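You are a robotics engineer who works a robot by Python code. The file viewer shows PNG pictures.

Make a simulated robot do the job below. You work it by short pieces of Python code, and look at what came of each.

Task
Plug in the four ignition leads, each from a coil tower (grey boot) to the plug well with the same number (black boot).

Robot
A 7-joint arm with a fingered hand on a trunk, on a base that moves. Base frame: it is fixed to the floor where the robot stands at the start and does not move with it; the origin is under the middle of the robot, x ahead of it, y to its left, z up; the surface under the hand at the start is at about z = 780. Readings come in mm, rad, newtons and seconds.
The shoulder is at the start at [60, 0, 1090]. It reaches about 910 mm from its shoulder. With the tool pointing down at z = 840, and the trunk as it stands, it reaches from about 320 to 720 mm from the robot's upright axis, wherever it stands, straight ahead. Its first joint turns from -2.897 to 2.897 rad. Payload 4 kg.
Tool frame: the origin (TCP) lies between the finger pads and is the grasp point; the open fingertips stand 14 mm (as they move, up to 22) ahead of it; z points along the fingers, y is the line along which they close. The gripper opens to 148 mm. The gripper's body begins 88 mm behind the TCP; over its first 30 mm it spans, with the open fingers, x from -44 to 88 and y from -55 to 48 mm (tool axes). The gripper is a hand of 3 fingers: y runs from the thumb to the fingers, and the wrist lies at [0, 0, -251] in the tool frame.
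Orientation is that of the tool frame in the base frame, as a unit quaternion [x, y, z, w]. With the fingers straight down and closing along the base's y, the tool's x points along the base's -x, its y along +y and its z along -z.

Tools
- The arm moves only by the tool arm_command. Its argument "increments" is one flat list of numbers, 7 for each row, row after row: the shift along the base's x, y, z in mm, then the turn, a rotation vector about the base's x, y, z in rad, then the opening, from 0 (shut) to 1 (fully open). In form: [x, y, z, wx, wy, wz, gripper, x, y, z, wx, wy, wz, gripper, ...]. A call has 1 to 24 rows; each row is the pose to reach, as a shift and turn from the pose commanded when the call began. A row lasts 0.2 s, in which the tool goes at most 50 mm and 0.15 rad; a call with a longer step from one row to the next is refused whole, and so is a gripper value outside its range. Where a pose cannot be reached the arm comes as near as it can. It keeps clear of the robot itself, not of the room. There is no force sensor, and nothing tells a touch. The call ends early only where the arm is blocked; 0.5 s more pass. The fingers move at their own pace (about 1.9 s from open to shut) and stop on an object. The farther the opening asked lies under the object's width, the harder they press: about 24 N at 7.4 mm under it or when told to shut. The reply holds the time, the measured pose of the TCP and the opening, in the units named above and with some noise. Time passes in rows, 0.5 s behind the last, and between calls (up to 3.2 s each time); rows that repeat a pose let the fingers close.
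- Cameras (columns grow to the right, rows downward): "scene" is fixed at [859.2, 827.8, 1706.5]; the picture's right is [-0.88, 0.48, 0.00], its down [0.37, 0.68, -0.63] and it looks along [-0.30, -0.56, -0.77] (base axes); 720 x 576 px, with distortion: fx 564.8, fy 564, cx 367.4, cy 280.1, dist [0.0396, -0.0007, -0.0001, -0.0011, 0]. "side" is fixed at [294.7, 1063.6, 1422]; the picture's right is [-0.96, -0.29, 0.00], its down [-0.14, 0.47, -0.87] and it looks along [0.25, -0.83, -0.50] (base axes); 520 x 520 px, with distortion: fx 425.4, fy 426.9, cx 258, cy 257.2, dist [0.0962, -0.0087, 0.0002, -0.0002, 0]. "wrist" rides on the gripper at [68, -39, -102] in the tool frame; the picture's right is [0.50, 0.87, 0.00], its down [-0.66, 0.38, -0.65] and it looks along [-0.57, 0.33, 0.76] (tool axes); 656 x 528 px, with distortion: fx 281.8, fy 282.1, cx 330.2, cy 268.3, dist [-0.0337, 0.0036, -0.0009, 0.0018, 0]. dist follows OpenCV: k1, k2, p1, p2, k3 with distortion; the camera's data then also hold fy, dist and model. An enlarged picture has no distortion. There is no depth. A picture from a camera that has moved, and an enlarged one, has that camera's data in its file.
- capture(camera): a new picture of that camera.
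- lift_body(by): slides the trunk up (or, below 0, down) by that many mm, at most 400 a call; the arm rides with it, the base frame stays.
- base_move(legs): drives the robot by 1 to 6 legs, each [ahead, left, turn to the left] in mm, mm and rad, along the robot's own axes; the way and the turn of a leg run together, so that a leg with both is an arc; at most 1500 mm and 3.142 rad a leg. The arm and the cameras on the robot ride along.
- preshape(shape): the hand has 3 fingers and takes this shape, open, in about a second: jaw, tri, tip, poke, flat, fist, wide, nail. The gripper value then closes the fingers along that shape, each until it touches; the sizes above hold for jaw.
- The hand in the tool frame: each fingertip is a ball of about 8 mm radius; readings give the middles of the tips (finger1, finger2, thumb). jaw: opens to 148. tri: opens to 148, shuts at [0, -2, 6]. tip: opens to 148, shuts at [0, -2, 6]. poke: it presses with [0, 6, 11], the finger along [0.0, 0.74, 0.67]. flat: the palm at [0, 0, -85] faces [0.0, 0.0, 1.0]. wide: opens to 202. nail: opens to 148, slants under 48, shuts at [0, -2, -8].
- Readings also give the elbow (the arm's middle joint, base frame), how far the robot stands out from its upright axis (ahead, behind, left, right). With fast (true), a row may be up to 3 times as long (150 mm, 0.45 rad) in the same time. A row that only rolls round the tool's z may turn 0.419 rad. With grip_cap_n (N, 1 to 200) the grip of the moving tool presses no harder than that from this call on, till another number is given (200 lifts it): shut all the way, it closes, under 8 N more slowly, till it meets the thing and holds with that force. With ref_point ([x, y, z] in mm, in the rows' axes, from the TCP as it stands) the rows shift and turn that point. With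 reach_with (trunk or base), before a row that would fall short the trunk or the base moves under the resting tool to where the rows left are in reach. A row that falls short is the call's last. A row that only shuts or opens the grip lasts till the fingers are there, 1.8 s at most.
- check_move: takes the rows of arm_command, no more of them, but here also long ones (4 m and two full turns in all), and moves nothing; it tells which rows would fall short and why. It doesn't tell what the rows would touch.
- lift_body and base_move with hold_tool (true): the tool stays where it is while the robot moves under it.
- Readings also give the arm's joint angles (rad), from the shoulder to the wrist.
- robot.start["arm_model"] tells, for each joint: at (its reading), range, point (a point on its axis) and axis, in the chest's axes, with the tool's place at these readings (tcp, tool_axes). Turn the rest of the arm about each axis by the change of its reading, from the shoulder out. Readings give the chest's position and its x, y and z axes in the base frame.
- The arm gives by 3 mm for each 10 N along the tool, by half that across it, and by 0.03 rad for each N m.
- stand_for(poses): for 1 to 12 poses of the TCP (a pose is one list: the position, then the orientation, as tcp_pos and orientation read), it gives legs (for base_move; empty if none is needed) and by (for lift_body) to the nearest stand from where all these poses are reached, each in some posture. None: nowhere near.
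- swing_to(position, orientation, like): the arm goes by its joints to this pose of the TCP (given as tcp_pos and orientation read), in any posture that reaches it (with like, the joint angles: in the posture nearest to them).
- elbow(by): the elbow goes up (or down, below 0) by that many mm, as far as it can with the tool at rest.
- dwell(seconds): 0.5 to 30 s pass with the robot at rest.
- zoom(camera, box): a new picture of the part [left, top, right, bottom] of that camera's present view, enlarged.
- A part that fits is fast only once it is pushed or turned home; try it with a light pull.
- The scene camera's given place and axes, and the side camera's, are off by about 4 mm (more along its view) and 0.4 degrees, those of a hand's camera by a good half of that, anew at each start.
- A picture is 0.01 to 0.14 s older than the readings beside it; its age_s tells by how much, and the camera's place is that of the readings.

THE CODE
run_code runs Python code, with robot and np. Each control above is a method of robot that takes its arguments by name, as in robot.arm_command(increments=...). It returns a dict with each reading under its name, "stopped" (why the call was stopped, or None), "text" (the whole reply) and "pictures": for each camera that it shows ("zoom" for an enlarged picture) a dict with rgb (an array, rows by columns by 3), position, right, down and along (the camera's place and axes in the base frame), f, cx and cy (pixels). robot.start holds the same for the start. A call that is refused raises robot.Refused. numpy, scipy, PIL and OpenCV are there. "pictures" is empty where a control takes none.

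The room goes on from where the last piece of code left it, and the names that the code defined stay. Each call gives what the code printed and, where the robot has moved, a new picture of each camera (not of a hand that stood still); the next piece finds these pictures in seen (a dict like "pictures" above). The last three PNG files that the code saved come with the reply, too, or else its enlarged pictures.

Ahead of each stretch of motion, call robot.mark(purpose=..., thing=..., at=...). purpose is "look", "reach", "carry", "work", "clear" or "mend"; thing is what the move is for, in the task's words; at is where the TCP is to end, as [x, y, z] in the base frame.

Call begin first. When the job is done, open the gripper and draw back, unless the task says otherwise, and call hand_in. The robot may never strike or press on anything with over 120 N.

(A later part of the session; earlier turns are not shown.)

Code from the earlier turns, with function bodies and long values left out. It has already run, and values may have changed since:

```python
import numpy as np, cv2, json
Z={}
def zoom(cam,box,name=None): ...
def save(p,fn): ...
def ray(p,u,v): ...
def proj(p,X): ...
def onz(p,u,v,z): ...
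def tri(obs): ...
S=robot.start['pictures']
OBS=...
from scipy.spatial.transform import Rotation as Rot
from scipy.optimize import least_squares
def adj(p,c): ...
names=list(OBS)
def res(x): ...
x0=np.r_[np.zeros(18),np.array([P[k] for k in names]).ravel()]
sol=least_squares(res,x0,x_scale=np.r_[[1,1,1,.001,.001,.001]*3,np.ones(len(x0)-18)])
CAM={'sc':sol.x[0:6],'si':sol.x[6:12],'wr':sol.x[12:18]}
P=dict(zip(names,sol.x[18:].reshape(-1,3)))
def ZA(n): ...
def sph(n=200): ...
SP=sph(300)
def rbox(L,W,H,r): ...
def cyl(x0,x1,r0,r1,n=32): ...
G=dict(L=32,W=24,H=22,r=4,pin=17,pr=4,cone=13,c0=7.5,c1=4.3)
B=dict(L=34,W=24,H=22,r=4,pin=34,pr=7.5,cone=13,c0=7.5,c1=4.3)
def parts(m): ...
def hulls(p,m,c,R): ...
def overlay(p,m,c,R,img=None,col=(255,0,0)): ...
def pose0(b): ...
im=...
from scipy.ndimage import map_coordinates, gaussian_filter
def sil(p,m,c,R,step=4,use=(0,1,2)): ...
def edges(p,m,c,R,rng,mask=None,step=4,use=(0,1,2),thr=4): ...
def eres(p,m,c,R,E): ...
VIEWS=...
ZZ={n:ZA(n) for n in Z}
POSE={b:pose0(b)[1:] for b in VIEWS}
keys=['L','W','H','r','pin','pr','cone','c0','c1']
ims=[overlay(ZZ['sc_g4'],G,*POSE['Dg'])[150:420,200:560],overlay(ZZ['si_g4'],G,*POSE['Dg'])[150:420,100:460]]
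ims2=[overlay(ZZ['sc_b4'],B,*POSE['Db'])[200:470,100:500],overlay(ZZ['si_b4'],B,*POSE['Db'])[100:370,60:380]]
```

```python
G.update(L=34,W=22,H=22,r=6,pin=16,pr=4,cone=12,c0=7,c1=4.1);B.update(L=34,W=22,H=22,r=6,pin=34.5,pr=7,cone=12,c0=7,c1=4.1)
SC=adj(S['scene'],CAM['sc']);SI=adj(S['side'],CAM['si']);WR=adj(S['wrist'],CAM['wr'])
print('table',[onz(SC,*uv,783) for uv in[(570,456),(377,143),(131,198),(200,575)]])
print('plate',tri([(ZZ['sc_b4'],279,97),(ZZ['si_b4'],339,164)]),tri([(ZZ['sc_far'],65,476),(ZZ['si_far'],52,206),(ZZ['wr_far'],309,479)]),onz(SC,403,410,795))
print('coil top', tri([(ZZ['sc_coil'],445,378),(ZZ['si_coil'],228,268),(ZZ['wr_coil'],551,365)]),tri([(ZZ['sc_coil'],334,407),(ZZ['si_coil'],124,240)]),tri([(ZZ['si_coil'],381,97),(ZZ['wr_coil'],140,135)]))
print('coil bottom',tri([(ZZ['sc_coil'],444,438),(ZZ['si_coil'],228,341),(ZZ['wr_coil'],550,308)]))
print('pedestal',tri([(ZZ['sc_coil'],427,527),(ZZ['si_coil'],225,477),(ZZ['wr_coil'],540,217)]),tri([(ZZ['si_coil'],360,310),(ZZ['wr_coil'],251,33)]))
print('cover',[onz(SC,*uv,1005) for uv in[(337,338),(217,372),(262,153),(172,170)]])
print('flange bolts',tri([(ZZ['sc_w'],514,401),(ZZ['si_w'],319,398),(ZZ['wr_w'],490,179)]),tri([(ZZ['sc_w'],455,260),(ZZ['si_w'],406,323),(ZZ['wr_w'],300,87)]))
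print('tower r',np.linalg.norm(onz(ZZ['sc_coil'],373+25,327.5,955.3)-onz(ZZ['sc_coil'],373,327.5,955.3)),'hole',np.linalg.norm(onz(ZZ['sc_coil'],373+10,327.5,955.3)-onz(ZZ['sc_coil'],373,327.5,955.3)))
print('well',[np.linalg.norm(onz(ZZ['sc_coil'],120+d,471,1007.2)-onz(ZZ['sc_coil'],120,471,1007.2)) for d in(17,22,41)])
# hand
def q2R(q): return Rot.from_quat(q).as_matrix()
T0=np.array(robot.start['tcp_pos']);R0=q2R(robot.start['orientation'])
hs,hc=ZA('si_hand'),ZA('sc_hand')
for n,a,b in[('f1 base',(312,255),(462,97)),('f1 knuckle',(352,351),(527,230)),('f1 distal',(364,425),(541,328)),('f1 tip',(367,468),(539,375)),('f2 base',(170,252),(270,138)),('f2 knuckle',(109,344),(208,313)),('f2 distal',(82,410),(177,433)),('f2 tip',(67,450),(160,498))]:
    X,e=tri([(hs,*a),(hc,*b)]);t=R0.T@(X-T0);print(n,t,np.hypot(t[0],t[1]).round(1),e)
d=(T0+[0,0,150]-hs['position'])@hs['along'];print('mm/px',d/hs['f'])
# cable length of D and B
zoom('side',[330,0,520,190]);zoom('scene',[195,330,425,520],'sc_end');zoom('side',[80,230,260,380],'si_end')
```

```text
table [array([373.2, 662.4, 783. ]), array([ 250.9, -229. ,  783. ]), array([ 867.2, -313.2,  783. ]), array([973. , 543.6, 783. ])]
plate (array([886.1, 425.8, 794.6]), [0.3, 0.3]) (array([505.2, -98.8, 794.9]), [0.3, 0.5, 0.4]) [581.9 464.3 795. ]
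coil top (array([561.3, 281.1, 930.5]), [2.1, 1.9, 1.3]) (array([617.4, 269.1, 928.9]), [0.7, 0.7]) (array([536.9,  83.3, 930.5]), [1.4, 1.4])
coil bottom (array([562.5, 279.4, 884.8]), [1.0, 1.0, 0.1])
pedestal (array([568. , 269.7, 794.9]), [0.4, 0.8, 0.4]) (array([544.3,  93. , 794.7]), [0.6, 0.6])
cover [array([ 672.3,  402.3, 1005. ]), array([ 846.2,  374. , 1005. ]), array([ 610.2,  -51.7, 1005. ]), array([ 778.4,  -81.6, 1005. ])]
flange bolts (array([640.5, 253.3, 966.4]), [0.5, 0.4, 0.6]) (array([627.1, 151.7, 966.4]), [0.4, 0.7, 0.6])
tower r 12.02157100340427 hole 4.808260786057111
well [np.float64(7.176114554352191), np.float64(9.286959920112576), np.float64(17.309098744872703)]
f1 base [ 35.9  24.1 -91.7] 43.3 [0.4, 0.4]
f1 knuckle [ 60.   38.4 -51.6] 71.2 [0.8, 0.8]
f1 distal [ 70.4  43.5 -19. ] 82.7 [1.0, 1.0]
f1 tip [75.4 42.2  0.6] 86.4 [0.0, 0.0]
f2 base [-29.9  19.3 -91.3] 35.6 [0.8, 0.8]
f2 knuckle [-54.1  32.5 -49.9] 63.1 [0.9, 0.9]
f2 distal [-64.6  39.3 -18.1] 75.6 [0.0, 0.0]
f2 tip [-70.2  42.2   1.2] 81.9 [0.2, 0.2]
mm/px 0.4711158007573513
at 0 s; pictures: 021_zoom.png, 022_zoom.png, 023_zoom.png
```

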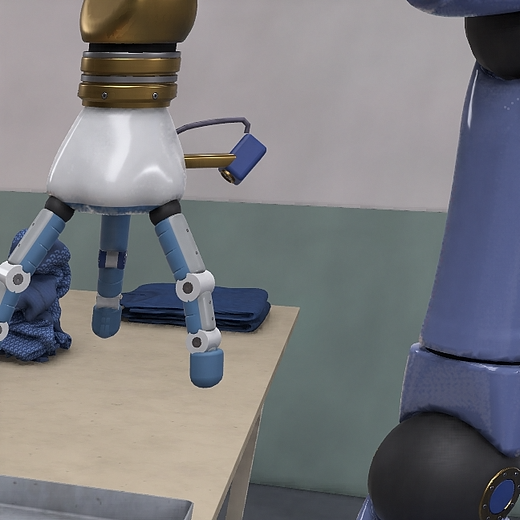

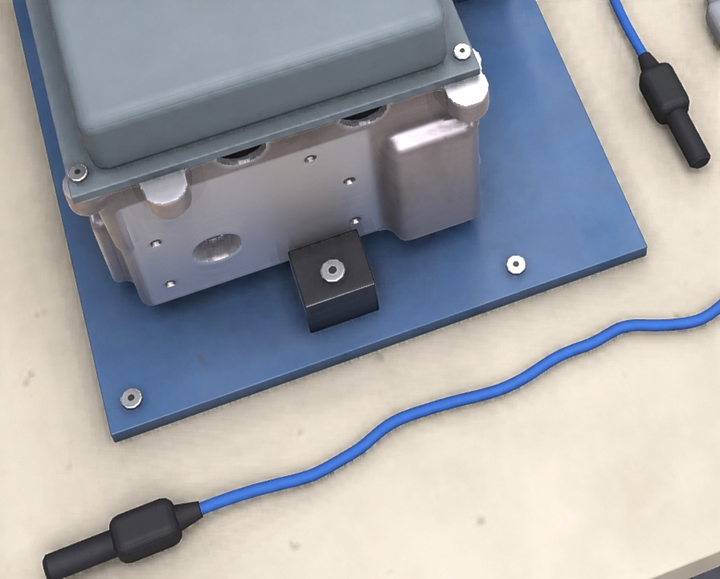

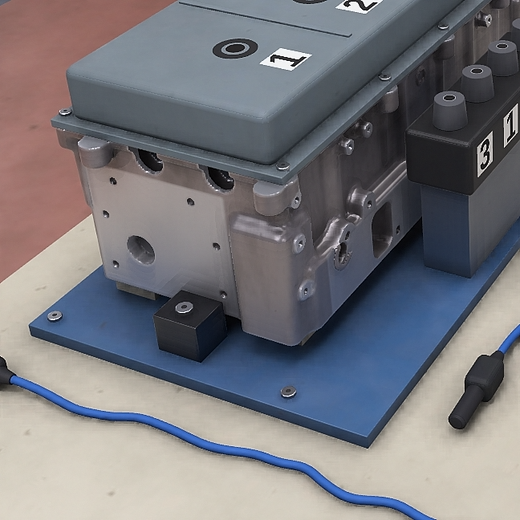

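```python
AM=robot.start['arm_model']
q0=np.array(AM['at']);PT=np.array(AM['point']);AX=np.array(AM['axis']);AX/=np.linalg.norm(AX,axis=1)[:,None];RG=np.array(AM['range'])
def fk(q,chest):
    R=np.eye(3);t=np.zeros(3);pts=[];axs=[]
    for i in range(7):
        pts.append(R@PT[i]+t+chest);axs.append(R@AX[i])
        Ri=Rot.from_rotvec(AX[i]*(q[i]-q0[i])).as_matrix()
        t=t+R@(PT[i]-Ri@PT[i]);R=R@Ri
    return R@np.array(AM['tcp'])+t+chest,R@np.array(AM['tool_axes']).T,np.array(pts),np.array(axs)
def ik(p,R,q,chest,it=60,null=0.0):
    q=np.array(q,float)
    for _ in range(it):
        t,Rc,pts,axs=fk(q,chest)
        e=np.r_[(p-t)/300,Rot.from_matrix(R@Rc.T).as_rotvec()]
        J=np.r_[np.cross(axs,t-pts).T/300,axs.T]
        Ji=J.T@np.linalg.inv(J@J.T+1e-3*np.eye(6))
        dq=Ji@e
        if null: dq+=(np.eye(7)-np.linalg.pinv(J)@J)@(-null*((q-RG.mean(1))/(RG[:,1]-RG[:,0])*2)**3)
        dq*=min(1,.3/max(abs(dq).max(),1e-9));q=np.clip(q+dq,RG[:,0],RG[:,1])
        if np.linalg.norm(e)<1e-4 and not null:break
    t,Rc,pts,axs=fk(q,chest)
    return q,np.linalg.norm(t-p)+300*Rot.from_matrix(R@Rc.T).magnitude(),pts
UP=np.array([0,0,1.])
def handR(a,u,th):
    z=np.cos(th)*a-np.sin(th)*u;y=-(np.sin(th)*a+np.cos(th)*u);return np.c_[np.cross(y,z),y,z]
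def az(d): d=np.radians(d);return np.array([np.cos(d),np.sin(d),0])
TH=np.radians(42);ZT=12
def grasp_pose(c,a,u=UP,th=TH,sf=-7,hf=0.5):
    R=handR(a,u,th);M=c+sf*a+hf*u
    return M-R@np.array([0,11,ZT]),R
def ins_pose(hole,azu,th=TH,up=0):
    return grasp_pose(hole+UP*(17+up),-UP,az(azu),th)
def interp(p0,R0_,p1,R1,n):
    w=Rot.from_matrix(R1@R0_.T).as_rotvec()
    return [(p0+(p1-p0)*s,Rot.from_rotvec(w*s).as_matrix()@R0_) for s in np.linspace(0,1,n+1)[1:]]
seq=[('Cg',grasp_pose(POSE['Cg'][0],POSE['Cg'][1][:,0])),('T2',ins_pose(P['T2'],135)),('Cb',grasp_pose(np.array([335,-120,794.]),az(-130))),('W2',ins_pose(P['W2'],225)),
('Bg',grasp_pose(POSE['Bg'][0],POSE['Bg'][1][:,0])),('T4',ins_pose(P['T4'],135)),('Bb',grasp_pose(POSE['Bb'][0],POSE['Bb'][1][:,0])),('W4',ins_pose(P['W4'],225)),
('Ag',grasp_pose(POSE['Ag'][0],POSE['Ag'][1][:,0])),('T1',ins_pose(P['T1'],180)),('Ab',grasp_pose(POSE['Ab'][0],POSE['Ab'][1][:,0])),('W1',ins_pose(P['W1'],150)),
('Dg',grasp_pose(POSE['Dg'][0],POSE['Dg'][1][:,0])),('T3',ins_pose(P['T3'],160)),('Db',grasp_pose(np.array([470,430,794.]),az(115))),('W3',ins_pose(P['W3'],150))]
np.set_printoptions(precision=2,suppress=True,linewidth=170)
for chest in([1,0,1090],[20,230,1090]):
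    chest=np.array(chest,float);print(chest);q=q0.copy();p,R=T0,R0
    for n,(p1,R1) in seq:
        for pp,RR in interp(p,R,p1,R1,10): q,e,pts=ik(pp,RR,q,chest,it=12,null=.3)
        q,e,pts=ik(p1,R1,q,chest);p,R=p1,R1
        print(n,q,round(e,1),'elbow',pts[3].round(),'wrist',pts[5].round())
```

```text
[   1.    0. 1090.]
Cg [-1.14  1.07 -0.81  2.32 -0.98 -1.42 -2.72] 0.0 elbow [ 212.  268. 1231.] wrist [349. 115. 979.]
T2 [-1.48  1.15 -1.46  1.88 -2.41 -0.73 -2.44] 0.0 elbow [ 124.  305. 1223.] wrist [ 437.  234. 1167.]
Cb [-0.35  1.05 -0.32  1.69 -2.86 -1.28 -3.  ] 471.6 elbow [ 355.   94. 1228.] wrist [533.  48. 959.]
W2 [ 0.26  0.81  0.72  1.22 -2.86 -0.72 -3.  ] 392.8 elbow [ 321.  -45. 1303.] wrist [ 618.   74. 1244.]
Bg [ 0.34  1.23  0.94  1.98 -2.23  0.05 -2.34] 0.0 elbow [ 377.  -79. 1184.] wrist [433. 167. 979.]
T4 [-1.5   1.24 -1.49  1.74 -2.4  -0.86 -2.34] 0.0 elbow [ 121.  315. 1198.] wrist [ 443.  284. 1167.]
Bb [-0.65  1.12 -0.47  1.67 -2.86 -1.17 -3.  ] 598.6 elbow [ 323.  179. 1207.] wrist [516. 143. 947.]
W4 [ 0.71  0.93  0.97  1.06 -2.86 -1.16 -3.  ] 521.0 elbow [ 295. -161. 1275.] wrist [ 620. -153. 1267.]
Ag [-0.59  1.25 -0.47  1.3  -2.86 -1.41 -3.  ] 601.5 elbow [ 344.  170. 1165.] wrist [586. 170. 948.]
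T1 [-1.29  0.54 -0.91  2.07 -2.76 -0.08 -2.92] 0.0 elbow [ 141.  176. 1368.] wrist [ 396.  203. 1167.]
Ab [-0.63  1.   -0.3   1.7  -1.4  -0.91 -2.46] 0.0 elbow [ 311.  170. 1242.] wrist [501. 189. 978.]
W1 [-0.81  1.4  -1.73  0.29 -2.1  -1.39 -2.11] 4.9 elbow [ 315.  215. 1154.] wrist [ 573.  403. 1218.]
Dg [-0.88  1.6  -1.01  0.35 -1.47 -1.94 -2.38] 109.2 elbow [ 299.  239. 1061.] wrist [ 550.  440. 1012.]
T3 [ 2.86  2.06 -1.48  0.03 -1.93 -2.01  3.  ] 1821.6 elbow [-233.  -47.  929.] wrist [-503. -150.  779.]
Db [ 2.86  2.06 -1.51  0.03 -1.9  -2.01  3.  ] 1410.4 elbow [-234.  -47.  930.] wrist [-503. -150.  779.]
W3 [ 2.86  2.   -1.51  0.03 -1.84 -2.01  3.  ] 1889.4 elbow [-242.  -49.  947.] wrist [-519. -155.  813.]
[  20.  230. 1090.]
Cg [-1.46 -1.47 -1.93  2.46 -1.41  0.72 -3.  ] 365.6 elbow [  78. -108. 1112.] wrist [ 317.   87. 1007.]
T2 [-2.38 -0.43 -2.25  2.2  -1.59  0.81 -3.  ] 361.5 elbow [ 216.  139. 1387.] wrist [ 436.  234. 1167.]
Cb [-2.   -1.16 -2.32  1.9  -1.59  1.57 -0.27] 0.0 elbow [ 238.  -47. 1203.] wrist [460.  29. 978.]
W2 [-2.15 -1.1  -1.77  1.41 -0.68  0.82 -0.61] 0.0 elbow [ 276.   -4. 1236.] wrist [ 591.   76. 1219.]
Bg [-2.14 -1.2  -2.2   2.16 -0.19  0.3   1.48] 0.0 elbow [ 279.  -24. 1192.] wrist [433. 167. 979.]
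T4 [-2.26 -0.75 -1.84  2.16 -1.69  1.25  2.1 ] 0.0 elbow [ 259.   70. 1329.] wrist [ 444.  284. 1167.]
Bb [-2.   -1.12 -2.3   2.11 -1.97  1.46 -0.45] 0.0 elbow [ 236.  -44. 1215.] wrist [422.  81. 978.]
W4 [-2.02 -1.24 -1.76  0.96 -0.56  1.21 -1.08] 0.0 elbow [ 252.  -43. 1193.] wrist [ 563. -136. 1219.]
Ag [-2.17 -1.18 -2.28  1.89 -1.89  1.48 -0.54] 0.0 elbow [ 283.  -19. 1197.] wrist [492. 102. 979.]
T1 [-1.87 -0.78 -1.67  2.33 -1.91  0.68  1.49] 0.0 elbow [ 186.   11. 1326.] wrist [ 396.  203. 1167.]
Ab [-2.28 -1.27 -2.16  1.92 -0.26  0.42  1.6 ] 0.0 elbow [ 316.    1. 1169.] wrist [501. 189. 978.]
W1 [-2.79 -1.   -1.89  1.45 -1.7   1.35  1.63] 0.0 elbow [ 363.  163. 1263.] wrist [ 576.  406. 1219.]
Dg [-2.86 -1.47 -1.95  1.16 -0.65  1.62  1.07] 199.2 elbow [ 412.  170. 1112.] wrist [ 651.  374. 1026.]
T3 [-2.3  -0.76 -1.77  2.24 -1.8   1.08  1.93] 0.0 elbow [ 264.   76. 1329.] wrist [ 414.  316. 1167.]
Db [-2.47 -1.37 -2.1   1.72 -0.39  0.85  1.43] 0.0 elbow [ 360.   47. 1141.] wrist [552. 253. 978.]
W3 [-2.23 -0.89 -1.85  1.72 -1.67  1.04  1.45] 0.0 elbow [ 271.   39. 1295.] wrist [ 548.  192. 1219.]
at 0 s; pictures: none, as the robot has not moved
```

```python
def Rpp(psi,phi):
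    # psi: azimuth of the thumb side (deg); phi: lean of the fingers toward that side (deg)
    d=az(psi);f=np.radians(phi);z=-UP*np.cos(f)+d*np.sin(f);y=-(d*np.cos(f)+UP*np.sin(f));return np.c_[np.cross(y,z),y,z]
def g_(c,psi): return (grasp_pose(np.array(c,float),az(psi))[0],psi,90-np.degrees(TH))
def i_(h,psi): return (ins_pose(h,psi)[0],psi,-np.degrees(TH))
seq=[('Cg',g_(POSE['Cg'][0],82.3)),('T2',i_(P['T2'],135)),('Cb',g_([335,-120,794.],230)),('W2',i_(P['W2'],225)),
('Bg',g_(POSE['Bg'][0],82.8)),('T4',i_(P['T4'],135)),('Bb',g_(POSE['Bb'][0],263)),('W4',i_(P['W4'],225)),
('Ag',g_(POSE['Ag'][0],264.4)),('T1',i_(P['T1'],180)),('Ab',g_(POSE['Ab'][0],84.5)),('W1',i_(P['W1'],160)),
('Dg',g_(POSE['Dg'][0],174)),('T3',i_(P['T3'],160)),('Db',g_([470,430,794.],115)),('W3',i_(P['W3'],160))]
def runseq(seq,chest,null=.1,q=None,st=None):
    chest=np.array(chest,float);print(chest);q=q0.copy() if q is None else q;p,ps,ph=(T0,270,0) if st is None else st
    for n,(p1,ps1,ph1) in seq:
        mn=9;mx=0
        for s in np.linspace(0,1,13)[1:]:
            pp=p+(p1-p)*s;pp[2]=max(pp[2],pp[2]+(1080-pp[2])*np.sin(np.pi*s)**2*.8)
            q,e,pts=ik(pp,Rpp(ps+(ps1-ps)*s,ph+(ph1-ph)*s),q,chest,it=6,null=null);mn=min(mn,q[5]);mx=max(mx,e)
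        q,e,pts=ik(p1,Rpp(ps1,ph1),q,chest);p,ps,ph=p1,ps1,ph1
        print(n,q,round(e,1),'min q6 %.2f maxerr %.0f'%(mn,mx),'elbow',pts[3].round(),'wrist',pts[5].round())
for ch in([1,0,1090],[1,0,950],[20,230,1090],[20,230,980]): runseq(seq,ch)
```

```text
[   1.    0. 1090.]
Cg [-0.31  0.79  0.08  2.33  2.07  0.78 -0.  ] 0.0 min q6 0.76 maxerr 0 elbow [ 313.   83. 1301.] wrist [349. 115. 979.]
T2 [-1.06  0.57 -0.65  1.87 -0.62  0.68  1.78] 0.0 min q6 0.57 maxerr 0 elbow [ 181.  170. 1357.] wrist [ 437.  234. 1167.]
Cb [-0.33  0.9  -0.3   2.01 -0.42  0.93 -0.43] 0.0 min q6 0.51 maxerr 0 elbow [ 334.   82. 1273.] wrist [460.  29. 978.]
W2 [ 0.    0.66  0.22  1.4   0.56  0.55 -1.05] 0.0 min q6 0.55 maxerr 0 elbow [ 295.    7. 1335.] wrist [ 591.   76. 1219.]
Bg [-0.23  0.89  0.22  1.98  1.81  0.57  0.31] 0.0 min q6 0.54 maxerr 0 elbow [ 335.   73. 1275.] wrist [433. 167. 979.]
T4 [-1.15  0.67 -0.7   1.74 -0.45  0.76  1.7 ] 0.0 min q6 0.51 maxerr 0 elbow [ 178.  202. 1336.] wrist [ 444.  284. 1167.]
Bb [-0.53  0.88 -0.35  2.12 -0.82  0.71 -0.42] 0.0 min q6 0.52 maxerr 0 elbow [ 309.  131. 1280.] wrist [422.  81. 978.]
W4 [ 0.45  0.62  0.28  1.48  0.68  0.77 -1.47] 0.0 min q6 0.76 maxerr 0 elbow [ 266.  -89. 1344.] wrist [ 563. -136. 1219.]
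Ag [-0.42  0.94 -0.24  1.85 -0.79  0.88 -0.55] 0.0 min q6 0.85 maxerr 0 elbow [ 331.  112. 1261.] wrist [492. 102. 979.]
T1 [-1.24  0.51 -0.84  2.07 -0.15  0.08  0.74] 0.0 min q6 0.08 maxerr 0 elbow [ 146.  166. 1372.] wrist [ 396.  203. 1167.]
Ab [-0.3   0.98  0.13  1.7   1.52  0.62  0.66] 0.0 min q6 0.34 maxerr 0 elbow [ 345.   94. 1248.] wrist [501. 189. 978.]
W1 [-0.87  1.06 -0.65  0.76 -0.05  0.98  1.01] 0.0 min q6 0.72 maxerr 40 elbow [ 277.  221. 1228.] wrist [ 563.  376. 1219.]
Dg [-0.74  1.53 -0.02  0.38  0.58  1.77  0.81] 105.3 min q6 1.07 maxerr 126 elbow [ 312.  226. 1068.] wrist [548. 438. 995.]
T3 [-1.29  0.7  -0.78  1.75 -0.35  0.51  1.37] 0.0 min q6 0.51 maxerr 66 elbow [ 150.  220. 1332.] wrist [ 414.  316. 1167.]
Db [-0.39  1.12  0.15  1.33  0.94  0.93  0.91] 0.0 min q6 0.66 maxerr 0 elbow [ 355.  125. 1203.] wrist [552. 253. 978.]
W3 [-0.7   0.6  -0.52  1.58 -0.36  0.46  0.97] 0.0 min q6 0.46 maxerr 0 elbow [ 239.  125. 1350.] wrist [ 534.  163. 1219.]
[  1.   0. 950.]
Cg [-0.51  0.33 -0.14  2.39  1.66  0.75  0.6 ] 0.0 min q6 0.75 maxerr 14 elbow [ 188.   64. 1257.] wrist [349. 115. 979.]
T2 [-0.92  0.32 -0.45  1.69 -0.67  1.05  1.6 ] 0.0 min q6 0.73 maxerr 0 elbow [ 156.   98. 1260.] wrist [ 437.  234. 1167.]
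Cb [-0.47  0.54 -0.47  2.06 -0.41  1.19 -0.61] 0.0 min q6 0.92 maxerr 0 elbow [ 249.   76. 1221.] wrist [460.  29. 978.]
W2 [-0.22  0.57 -0.13  1.11  0.62  0.94 -0.89] 0.0 min q6 0.94 maxerr 0 elbow [ 268.   41. 1215.] wrist [ 591.   76. 1219.]
Bg [-0.43  0.51 -0.    2.04  1.49  0.69  0.85] 0.0 min q6 0.69 maxerr 40 elbow [ 240.   81. 1226.] wrist [433. 167. 979.]
T4 [-1.04  0.43 -0.54  1.55 -0.56  1.1   1.57] 0.0 min q6 0.75 maxerr 0 elbow [ 163.  136. 1243.] wrist [ 444.  284. 1167.]
Bb [-0.61  0.48 -0.45  2.18 -0.74  0.97 -0.7 ] 0.0 min q6 0.92 maxerr 0 elbow [ 221.   92. 1234.] wrist [422.  81. 978.]
W4 [ 0.2   0.51 -0.1   1.2   0.75  1.14 -1.29] 0.0 min q6 1.04 maxerr 0 elbow [ 251.  -43. 1227.] wrist [ 563. -136. 1219.]
Ag [-0.47  0.6  -0.3   1.9  -0.72  1.08 -0.79] 0.0 min q6 1.08 maxerr 0 elbow [ 261.   90. 1208.] wrist [492. 102. 979.]
T1 [-0.86  0.16 -0.35  1.88 -0.6   0.54  0.96] 0.0 min q6 0.54 maxerr 0 elbow [ 127.   57. 1277.] wrist [ 396.  203. 1167.]
Ab [-0.27  0.67  0.18  1.75  1.2   0.66  1.09] 0.0 min q6 0.66 maxerr 0 elbow [ 287.   69. 1193.] wrist [501. 189. 978.]
W1 [-0.75  1.01 -0.59  0.38 -0.05  1.32  0.88] 23.2 min q6 0.85 maxerr 126 elbow [ 295.  191. 1104.] wrist [ 549.  363. 1211.]
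Dg [-0.74  1.34 -0.11  0.38  0.71  1.9   0.9 ] 99.0 min q6 1.40 maxerr 132 elbow [311. 225. 992.] wrist [556. 438. 980.]
T3 [-1.31  0.49 -0.81  1.56 -0.34  0.83  1.17] 0.0 min q6 0.83 maxerr 73 elbow [ 133.  167. 1236.] wrist [ 414.  316. 1167.]
Db [-0.45  0.84  0.04  1.39  0.94  1.11  1.08] 0.0 min q6 0.99 maxerr 10 elbow [ 308.  122. 1148.] wrist [552. 253. 978.]
W3 [-0.64  0.47 -0.47  1.31 -0.28  0.81  0.76] 0.0 min q6 0.81 maxerr 28 elbow [ 216.   96. 1235.] wrist [ 534.  163. 1219.]
[  20.  230. 1090.]
Cg [ 0.21  0.8  -0.2   2.38  1.39  0.97 -0.07] 0.0 min q6 0.97 maxerr 0 elbow [ 338.  167. 1300.] wrist [349. 115. 979.]
T2 [-0.82  0.45 -0.94  2.2  -0.87  0.2   1.64] 0.0 min q6 0.20 maxerr 0 elbow [ 214.  330. 1384.] wrist [ 437.  234. 1167.]
Cb [ 0.33  0.91 -0.19  1.9  -0.96  0.85 -0.5 ] 0.0 min q6 0.20 maxerr 0 elbow [ 350.  130. 1268.] wrist [460.  29. 978.]
W2 [ 0.66  0.71  0.58  1.41  0.39  0.75 -1.3 ] 0.0 min q6 0.75 maxerr 0 elbow [ 284.   97. 1325.] wrist [ 591.   76. 1219.]
Bg [0.39 0.84 0.24 2.16 1.26 0.7  0.27] 0.0 min q6 0.61 maxerr 0 elbow [ 337.  133. 1288.] wrist [433. 167. 979.]
T4 [-0.66  0.37 -0.59  2.16 -1.09  0.42  1.9 ] 0.0 min q6 0.42 maxerr 0 elbow [ 210.  306. 1393.] wrist [ 444.  284. 1167.]
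Bb [ 0.19  0.86 -0.25  2.11 -1.6   0.62 -0.25] 0.0 min q6 0.26 maxerr 0 elbow [ 351.  170. 1283.] wrist [422.  81. 978.]
W4 [ 0.9   0.95  0.56  0.96  0.29  1.16 -1.46] 0.0 min q6 0.60 maxerr 0 elbow [ 277.   14. 1261.] wrist [ 563. -136. 1219.]
Ag [ 0.09  0.92 -0.26  1.89 -1.29  0.65 -0.52] 0.0 min q6 0.65 maxerr 0 elbow [ 368.  196. 1265.] wrist [492. 102. 979.]
T1 [ 0.8   0.28  0.78  2.33  0.74 -0.18 -0.89] 0.0 min q6 -0.18 maxerr 0 elbow [ 180.  164. 1407.] wrist [ 396.  203. 1167.]
Ab [ 1.01  1.57  1.24  1.93  2.17 -0.63 -0.99] 0.0 min q6 -1.36 maxerr 0 elbow [ 289.  -36. 1080.] wrist [501. 189. 978.]
W1 [ 0.39  0.84  1.1   1.56  1.57 -1.07 -1.61] 0.0 min q6 -1.65 maxerr 0 elbow [ 335.  159. 1302.] wrist [ 562.  376. 1219.]
Dg [ 0.02  1.65  1.33  1.05  2.38 -1.71 -2.05] 0.0 min q6 -1.71 maxerr 0 elbow [ 416.  259. 1056.] wrist [608. 509. 978.]
T3 [ 0.77  0.6   1.23  2.24  1.39 -0.91 -1.17] 0.0 min q6 -1.63 maxerr 0 elbow [ 247.  115. 1361.] wrist [ 414.  316. 1167.]
Db [ 0.79  1.65  1.33  1.72  2.3  -1.04 -1.38] 0.0 min q6 -1.45 maxerr 0 elbow [ 341.   17. 1054.] wrist [552. 253. 978.]
W3 [ 1.    0.84  1.28  1.76  1.53 -0.85 -1.87] 0.0 min q6 -1.62 maxerr 0 elbow [ 249.   31. 1306.] wrist [ 534.  163. 1219.]
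[ 20. 230. 980.]
Cg [ 0.03  0.42 -0.41  2.45  1.17  1.09  0.28] 0.0 min q6 1.09 maxerr 0 elbow [ 249.  211. 1273.] wrist [349. 115. 979.]
T2 [-0.44  0.1  -0.45  2.06 -0.85  0.62  1.41] 0.0 min q6 0.62 maxerr 0 elbow [ 146.  243. 1312.] wrist [ 437.  234. 1167.]
Cb [-0.    0.72 -0.61  1.95 -0.6   0.83 -0.92] 0.0 min q6 0.55 maxerr 0 elbow [ 325.  209. 1213.] wrist [460.  29. 978.]
W2 [ 0.31  0.56  0.03  1.21  0.7   1.09 -1.32] 0.0 min q6 0.94 maxerr 0 elbow [ 280.  167. 1246.] wrist [ 591.   76. 1219.]
Bg [ 0.07  0.5  -0.13  2.22  1.22  0.98  0.51] 0.0 min q6 0.94 maxerr 0 elbow [ 272.  213. 1258.] wrist [433. 167. 979.]
T4 [-0.45  0.12 -0.33  2.02 -0.87  0.71  1.52] 0.0 min q6 0.71 maxerr 0 elbow [ 153.  252. 1310.] wrist [ 444.  284. 1167.]
Bb [-0.18  0.65 -0.7   2.17 -1.11  0.46 -0.8 ] 0.0 min q6 0.46 maxerr 0 elbow [ 305.  248. 1232.] wrist [422.  81. 978.]
W4 [ 0.72  0.9   0.24  0.61  0.53  1.49 -1.37] 0.0 min q6 0.63 maxerr 0 elbow [ 300.   47. 1161.] wrist [ 563. -136. 1219.]
Ag [ 0.    0.66 -0.37  1.95 -1.07  0.7  -0.86] 0.0 min q6 0.70 maxerr 0 elbow [ 313.  216. 1226.] wrist [492. 102. 979.]
T1 [ 0.12 -0.02  0.04  2.19  0.23  0.25 -0.29] 0.0 min q6 0.25 maxerr 0 elbow [ 109.  228. 1318.] wrist [ 396.  203. 1167.]
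Ab [0.37 0.64 0.33 1.98 0.96 0.82 0.79] 0.0 min q6 0.44 maxerr 0 elbow [ 297.  159. 1230.] wrist [501. 189. 978.]
W1 [-0.34  0.46 -0.07  1.37 -0.56  0.78  0.94] 0.0 min q6 0.78 maxerr 0 elbow [ 253.  288. 1265.] wrist [ 563.  376. 1219.]
Dg [-0.31  1.05  0.34  1.12  0.21  1.67  0.64] 0.0 min q6 0.88 maxerr 0 elbow [ 370.  337. 1118.] wrist [608. 509. 978.]
T3 [-0.18  0.05  0.07  2.1  -0.88  0.52  1.28] 0.0 min q6 0.52 maxerr 0 elbow [ 133.  242. 1314.] wrist [ 414.  316. 1167.]
Db [0.16 0.73 0.27 1.78 0.67 1.11 0.76] 0.0 min q6 0.66 maxerr 0 elbow [ 328.  201. 1209.] wrist [552. 253. 978.]
W3 [ 0.19  0.32  0.06  1.57 -0.31  0.54  0.41] 0.0 min q6 0.54 maxerr 0 elbow [ 219.  205. 1288.] wrist [ 534.  163. 1219.]
at 0 s; pictures: none, as the robot has not moved
```

```python
from scipy.interpolate import CubicSpline, PchipInterpolator
CMD={'p':T0.copy(),'R':Rpp(270,0),'psi':270.,'phi':0.,'g':1.0}
LAST=dict(robot.start)
def state(r):
    global LAST
    LAST=r
    print({k:r.get(k) for k in('stopped','clock','tcp_pos','orientation','width','fingertips','joint angles')})
    p=np.array(r['tcp_pos']);R=q2R(r['orientation'])
    print('meas-cmd',p-CMD['p'],np.degrees(Rot.from_matrix(R@CMD['R'].T).as_rotvec()))
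def rows_of(poses):
    out=[]
    for p,R,g in poses: out+=list(p-CMD['p'])+list(Rot.from_matrix(R@CMD['R'].T).as_rotvec())+[float(np.clip(g,0,1))]
    return [float(x) for x in out]
def send(poses,**kw):
    r=robot.arm_command(increments=rows_of(poses),**kw)
    CMD['p'],CMD['R'],CMD['g']=poses[-1][0].copy(),poses[-1][1].copy(),poses[-1][2]
    state(r)
    if r.get('stopped'): print(r['text'])
    return r
def chk(poses):
    r=robot.check_move(increments=rows_of(poses));print(r['text'][:600]);return r
def path(wps,vmax=45,wmax=0.14,ease=True,n=None):
    # wps: list of (p,R,g) after the present command; smooth curve through them
    from scipy.spatial.transform import RotationSpline
    W=[(CMD['p'],CMD['R'],CMD['g'])]+list(wps)
    d=[max(np.linalg.norm(b[0]-a[0])/vmax,Rot.from_matrix(b[1]@a[1].T).magnitude()/wmax,1e-3) for a,b in zip(W,W[1:])]
    t=np.r_[0,np.cumsum(d)];ts=np.linspace(0,t[-1],400)
    if len(W)>2:
        pp=PchipInterpolator(t,np.array([w[0] for w in W]))(ts);RR=RotationSpline(t,Rot.from_matrix([w[1] for w in W]))(ts)
    else:
        from scipy.spatial.transform import Slerp
        pp=W[0][0]+np.outer(ts/t[-1],W[1][0]-W[0][0]);RR=Slerp(t,Rot.from_matrix([w[1] for w in W]))(ts)
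    gg=np.interp(ts,t,[w[2] for w in W])
    c=np.r_[0,np.cumsum(np.maximum(np.maximum(np.linalg.norm(np.diff(pp,axis=0),axis=1)/vmax,(RR[1:]*RR[:-1].inv()).magnitude()/wmax),1e-6))]
    N=n or int(np.ceil(c[-1]+(1.0 if ease else 0)))
    w=np.ones(N)
    if ease and N>=3: w[0]=w[-1]=.5
    s=np.cumsum(w)/w.sum()*c[-1];out=[]
    for x in s:
        i=min(np.searchsorted(c,x),399);out.append((pp[i],RR[i].as_matrix(),gg[i]))
    out[-1]=(np.array(W[-1][0],float),W[-1][1],W[-1][2])
    return out
def simq(poses):
    q=np.array(LAST['joint angles']);ch=np.array(LAST['chest position']);mn=9;me=0
    for p,R,g in poses:
        q,e,pts=ik(p,R,q,ch,it=8);mn=min(mn,q[5]);me=max(me,e)
    print(len(poses),'rows; end q',q,'min q6 %.2f err %.1f'%(mn,me))
GO=40/148
pg,Rg=grasp_pose(POSE['Cg'][0],POSE['Cg'][1][:,0])
pre=pg-Rg[:,2]*45+UP*12
ps=[]
for k in range(1,25):
    s=k/24;e=s*s*(3-2*s)
    ps.append((T0+(pre-T0)*e,Rpp(270+(82.3-270)*s,48*s),1+(GO-1)*min(1,s*1.3)))
print(pre,np.degrees(Rot.from_matrix(ps[-1][1]@Rg.T).magnitude()));simq(ps);chk(ps)
```

```text
[369.44 266.06 853.38] 0.013536476774106684
24 rows; end q [-0.36  0.64 -0.09  2.42  1.91  0.85  0.14] min q6 0.83 err 0.0
would fall short: row 24 (row 24: joint 4 at its end (1 is at the shoulder); short by 2.0 mm and 1.169 rad; another posture of the arm reaches the last pose; with reach_with the robot looks for a place from which the rows are in reach)
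fingertips at the last pose, as now bent (base frame): [[437.0, 234.0, 819.0], [296.0, 253.0, 819.0], [377.0, 325.0, 910.0]]
at 0 s; pictures: scene, wrist, side
```

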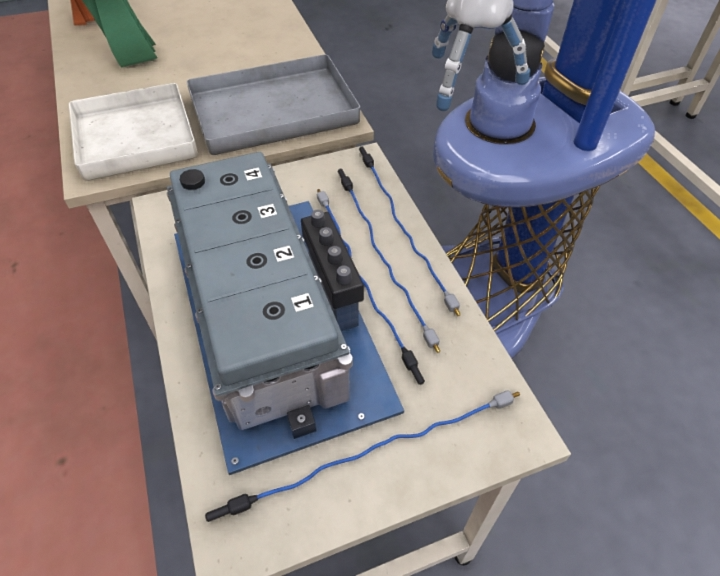

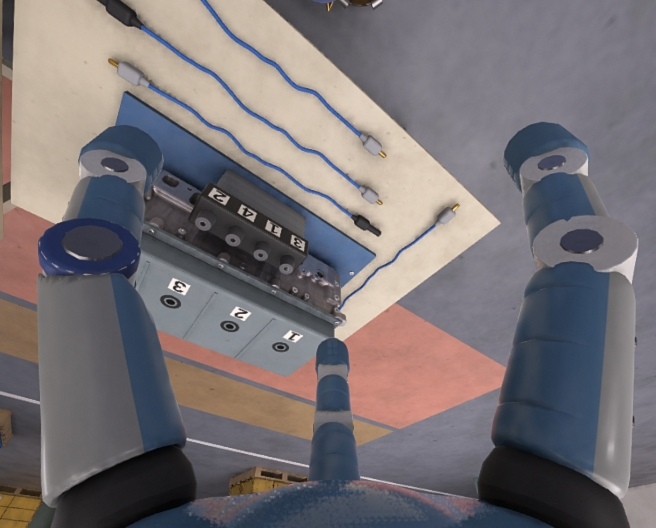

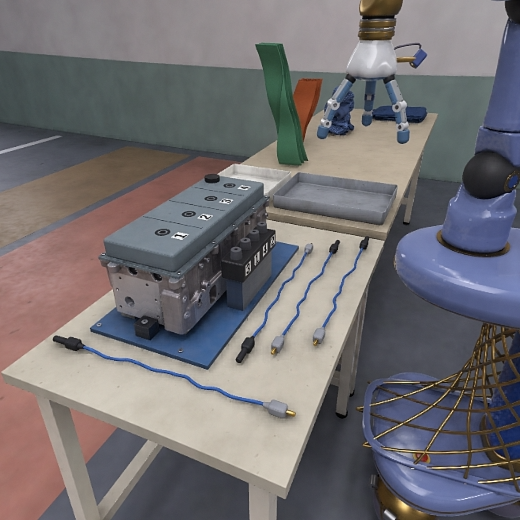

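```python
def rows_of(poses):
    out=[];prev=np.zeros(3)
    for p,R,g in poses:
        w=Rot.from_matrix(R@CMD['R'].T).as_rotvec();n=np.linalg.norm(w)
        if n>1e-6:
            w2=w*(1-2*np.pi/n)
            if np.linalg.norm(w2-prev)<np.linalg.norm(w-prev): w=w2
        prev=w;out+=list(p-CMD['p'])+list(w)+[float(np.clip(g,0,1))]
    return [float(x) for x in out]
r=chk(ps)
if 'would fall short' not in r['text']:
    robot.mark(purpose='reach',thing='grey boot of the first ignition lead',at=pg.tolist())
    r=send(ps)
```

```text
every row is in reach
fingertips at the last pose, as now bent (base frame): [[437.0, 234.0, 819.0], [296.0, 253.0, 819.0], [377.0, 325.0, 910.0]]
{'stopped': None, 'clock': 5.3, 'tcp_pos': [369.1, 266.7, 853.2], 'orientation': [0.911, -0.06, 0.028, -0.407], 'width': 39.2, 'fingertips': [[23.7, 13.9, 6.9], [-23.6, 14.3, 5.9], [0.2, -27.4, 5.5]], 'joint angles': [-0.377, 0.639, -0.103, 2.412, 1.906, 0.862, 0.143]}
meas-cmd [-0.34  0.64 -0.18] [ 0.14 -0.14  0.11]
at 5 s; pictures: scene, wrist, side
```

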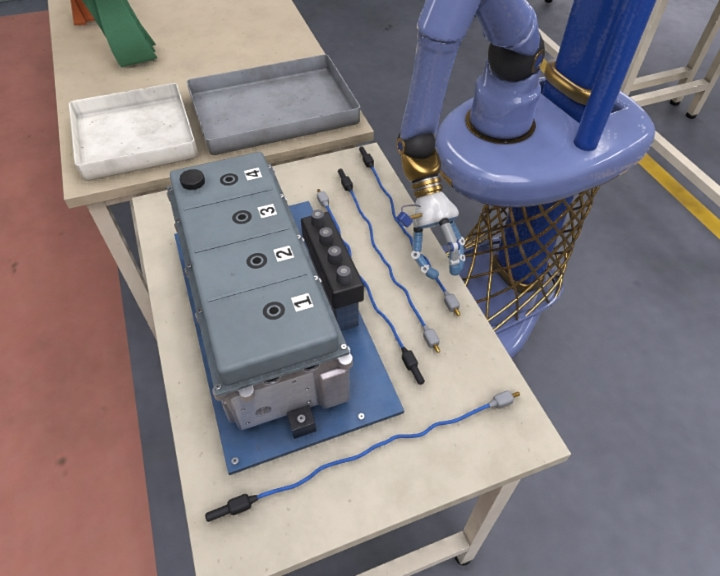

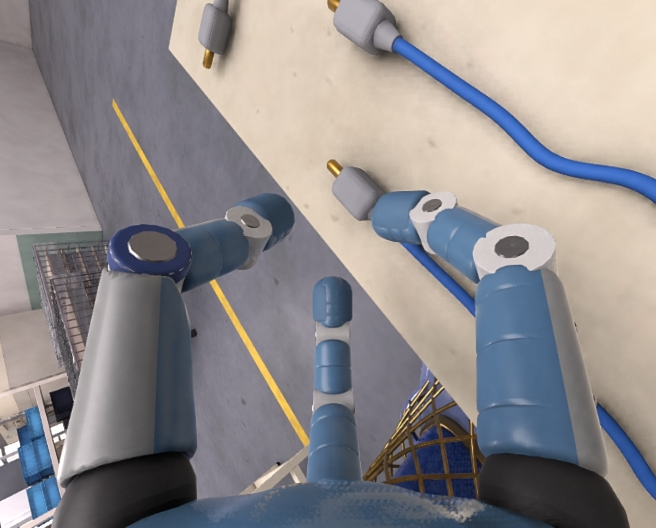

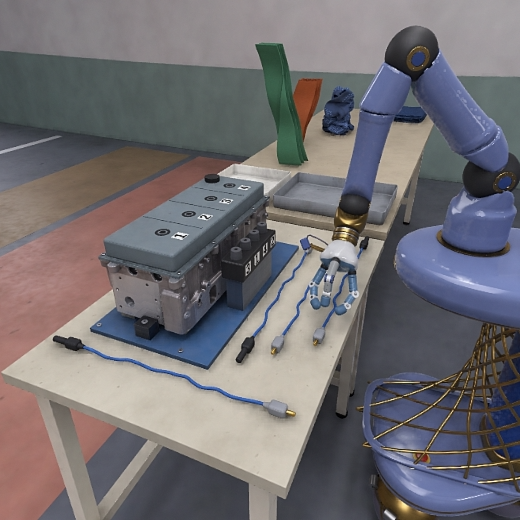

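```python
ZT=6
WC={'t':R0.T@CAM['wr'][:3],'w':R0.T@CAM['wr'][3:]}
def toolR_of(p):
    # tool axes from a wrist picture's nominal camera axes
    return np.c_[p['right'],p['down'],p['along']]@CT.T
CT=R0.T@np.c_[S['wrist']['right'],S['wrist']['down'],S['wrist']['along']]
CP=R0.T@(S['wrist']['position']-T0)
def cor(p,cam):
    if cam=='wrist':
        Rt=toolR_of(p);return adj(p,np.r_[Rt@WC['t'],Rt@WC['w']])
    return adj(p,CAM[cam[:2]])
def look(cam,X,half=None,name=None):
    p=cor(CUR[cam],cam);u,v=proj(p,X);h,w=p['rgb'].shape[:2]
    hw=half or w/12;hh=hw*h/w
    u=np.clip(u,hw,w-hw);v=np.clip(v,hh,h-hh)
    z=zoom(cam,[round(u-hw),round(v-hh),round(u+hw),round(v+hh)],name);z['cam']=cam
    return cor(z,cam)
def tips(r=None):
    r=r or LAST;return np.array(r['tcp_pos'])+np.array(r['fingertips'])@q2R(r['orientation']).T
def circ(p,X,r,img,col=(0,255,0)):
    for x in np.atleast_2d(X):
        h=cv2.convexHull(proj(p,x+SP*r).astype(np.float32)).reshape(-1,2)
        cv2.polylines(img,[(h*16).round().astype(np.int32)],True,col,1,cv2.LINE_AA,4)
    return img
CUR=dict(seen)
print(CP,CT,WC)
a=look('wrist',POSE['Cg'][0],half=100,name='w1');b=look('scene',POSE['Cg'][0]+[0,-25,40],name='s1');c=look('side',POSE['Cg'][0]+[0,-25,40],name='d1')
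for n,p in zip('abc',(a,b,c)): save(circ(p,tips(),9,overlay(p,G,*POSE['Cg'])),n+'.png')
ST1=dict(LAST)
```

```text
[  70.58  -38.06 -101.4 ] [[ 0.5  -0.66 -0.57]
 [ 0.87  0.38  0.33]
 [ 0.   -0.65  0.76]] {'t': array([-1.88, -0.21,  1.29]), 'w': array([-0.,  0.,  0.])}
at 5 s; pictures: a.png, b.png, c.png
```

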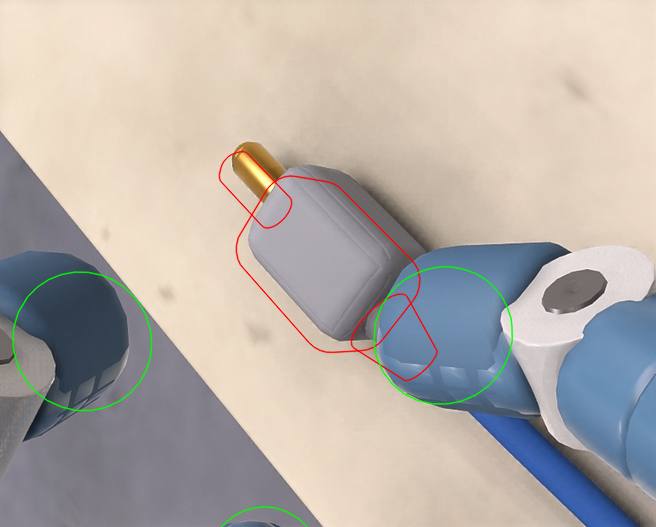

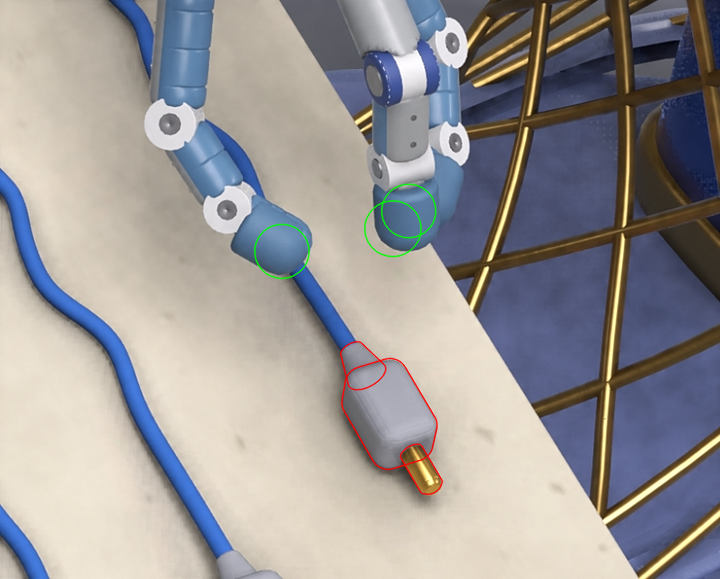

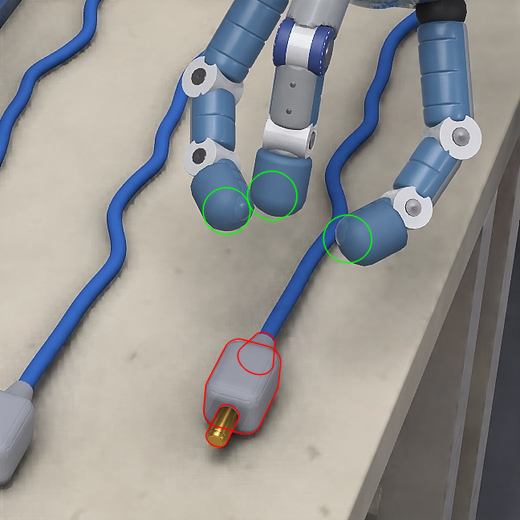

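```python
for i in range(4):
    r=robot.capture(camera='wrist');p=r['pictures']['wrist']
    Rt=q2R(r['orientation']) if 'orientation' in r else q2R(LAST['orientation']);tp=np.array(r.get('tcp_pos',LAST['tcp_pos']))
    print(list(r.keys()) if i==0 else '',tp,p['position'],Rt.T@(p['position']-tp),np.degrees(Rot.from_matrix(toolR_of(p)@Rt.T).as_rotvec()),r.get('fingertips'))
a=look('wrist',POSE['Bg'][0],half=70,name='w1b');b=look('wrist',POSE['Dg'][0],half=55,name='w1d');c=look('wrist',POSE['Cg'][0],half=55,name='w1c')
save(overlay(a,G,*POSE['Bg']),'a.png');save(overlay(b,G,*POSE['Dg']),'b.png');save(overlay(c,G,*POSE['Cg']),'c.png')
```

```text
['stopped', 'text', 'taken', 'pictures'] [369.1 266.7 853.2] [429.3 210.6 950.1] [  67.29  -40.29 -100.05] [-0.1   0.01 -0.13] None
 [369.1 266.7 853.2] [429.3 210.6 950.1] [  67.29  -40.29 -100.05] [-0.1   0.01 -0.13] None
 [369.1 266.7 853.2] [429.3 210.6 950.1] [  67.29  -40.29 -100.05] [-0.1   0.01 -0.13] None
 [369.1 266.7 853.2] [429.3 210.6 950.1] [  67.29  -40.29 -100.05] [-0.1   0.01 -0.13] None
at 5 s; pictures: a.png, b.png, c.png
```

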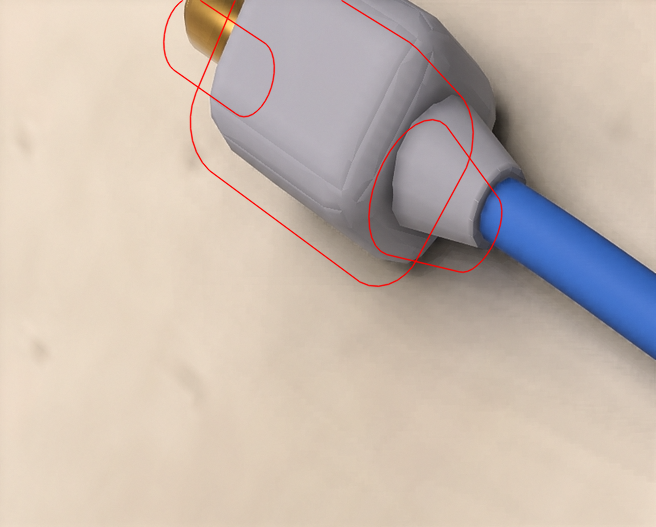

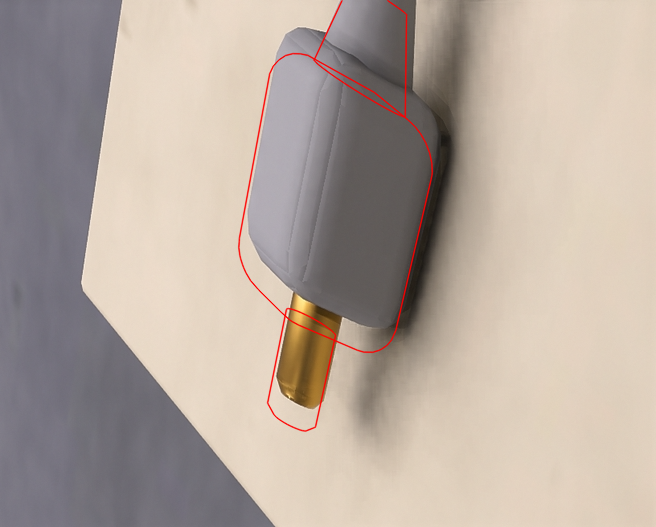

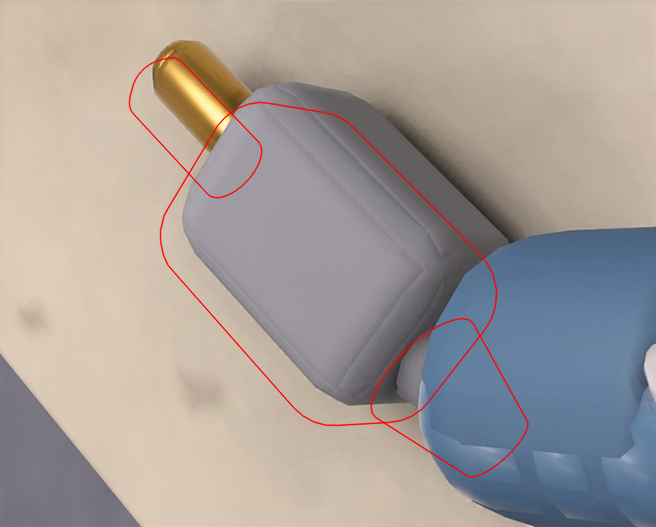

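```python
Z['w1f']=zoom('wrist',[90,170,350,380]);Z['w1g']=zoom('wrist',[310,160,570,370])
save(Z['w1f'],'a.png');save(Z['w1g'],'b.png')
save(cv2.resize(np.hstack([Z['s1']['rgb'][0:300,120:480],Z['d1']['rgb'][0:300,150:510]]),None,fx=2,fy=2,interpolation=cv2.INTER_CUBIC),'c.png')
```

```text
at 5 s; pictures: a.png, b.png, c.png
```

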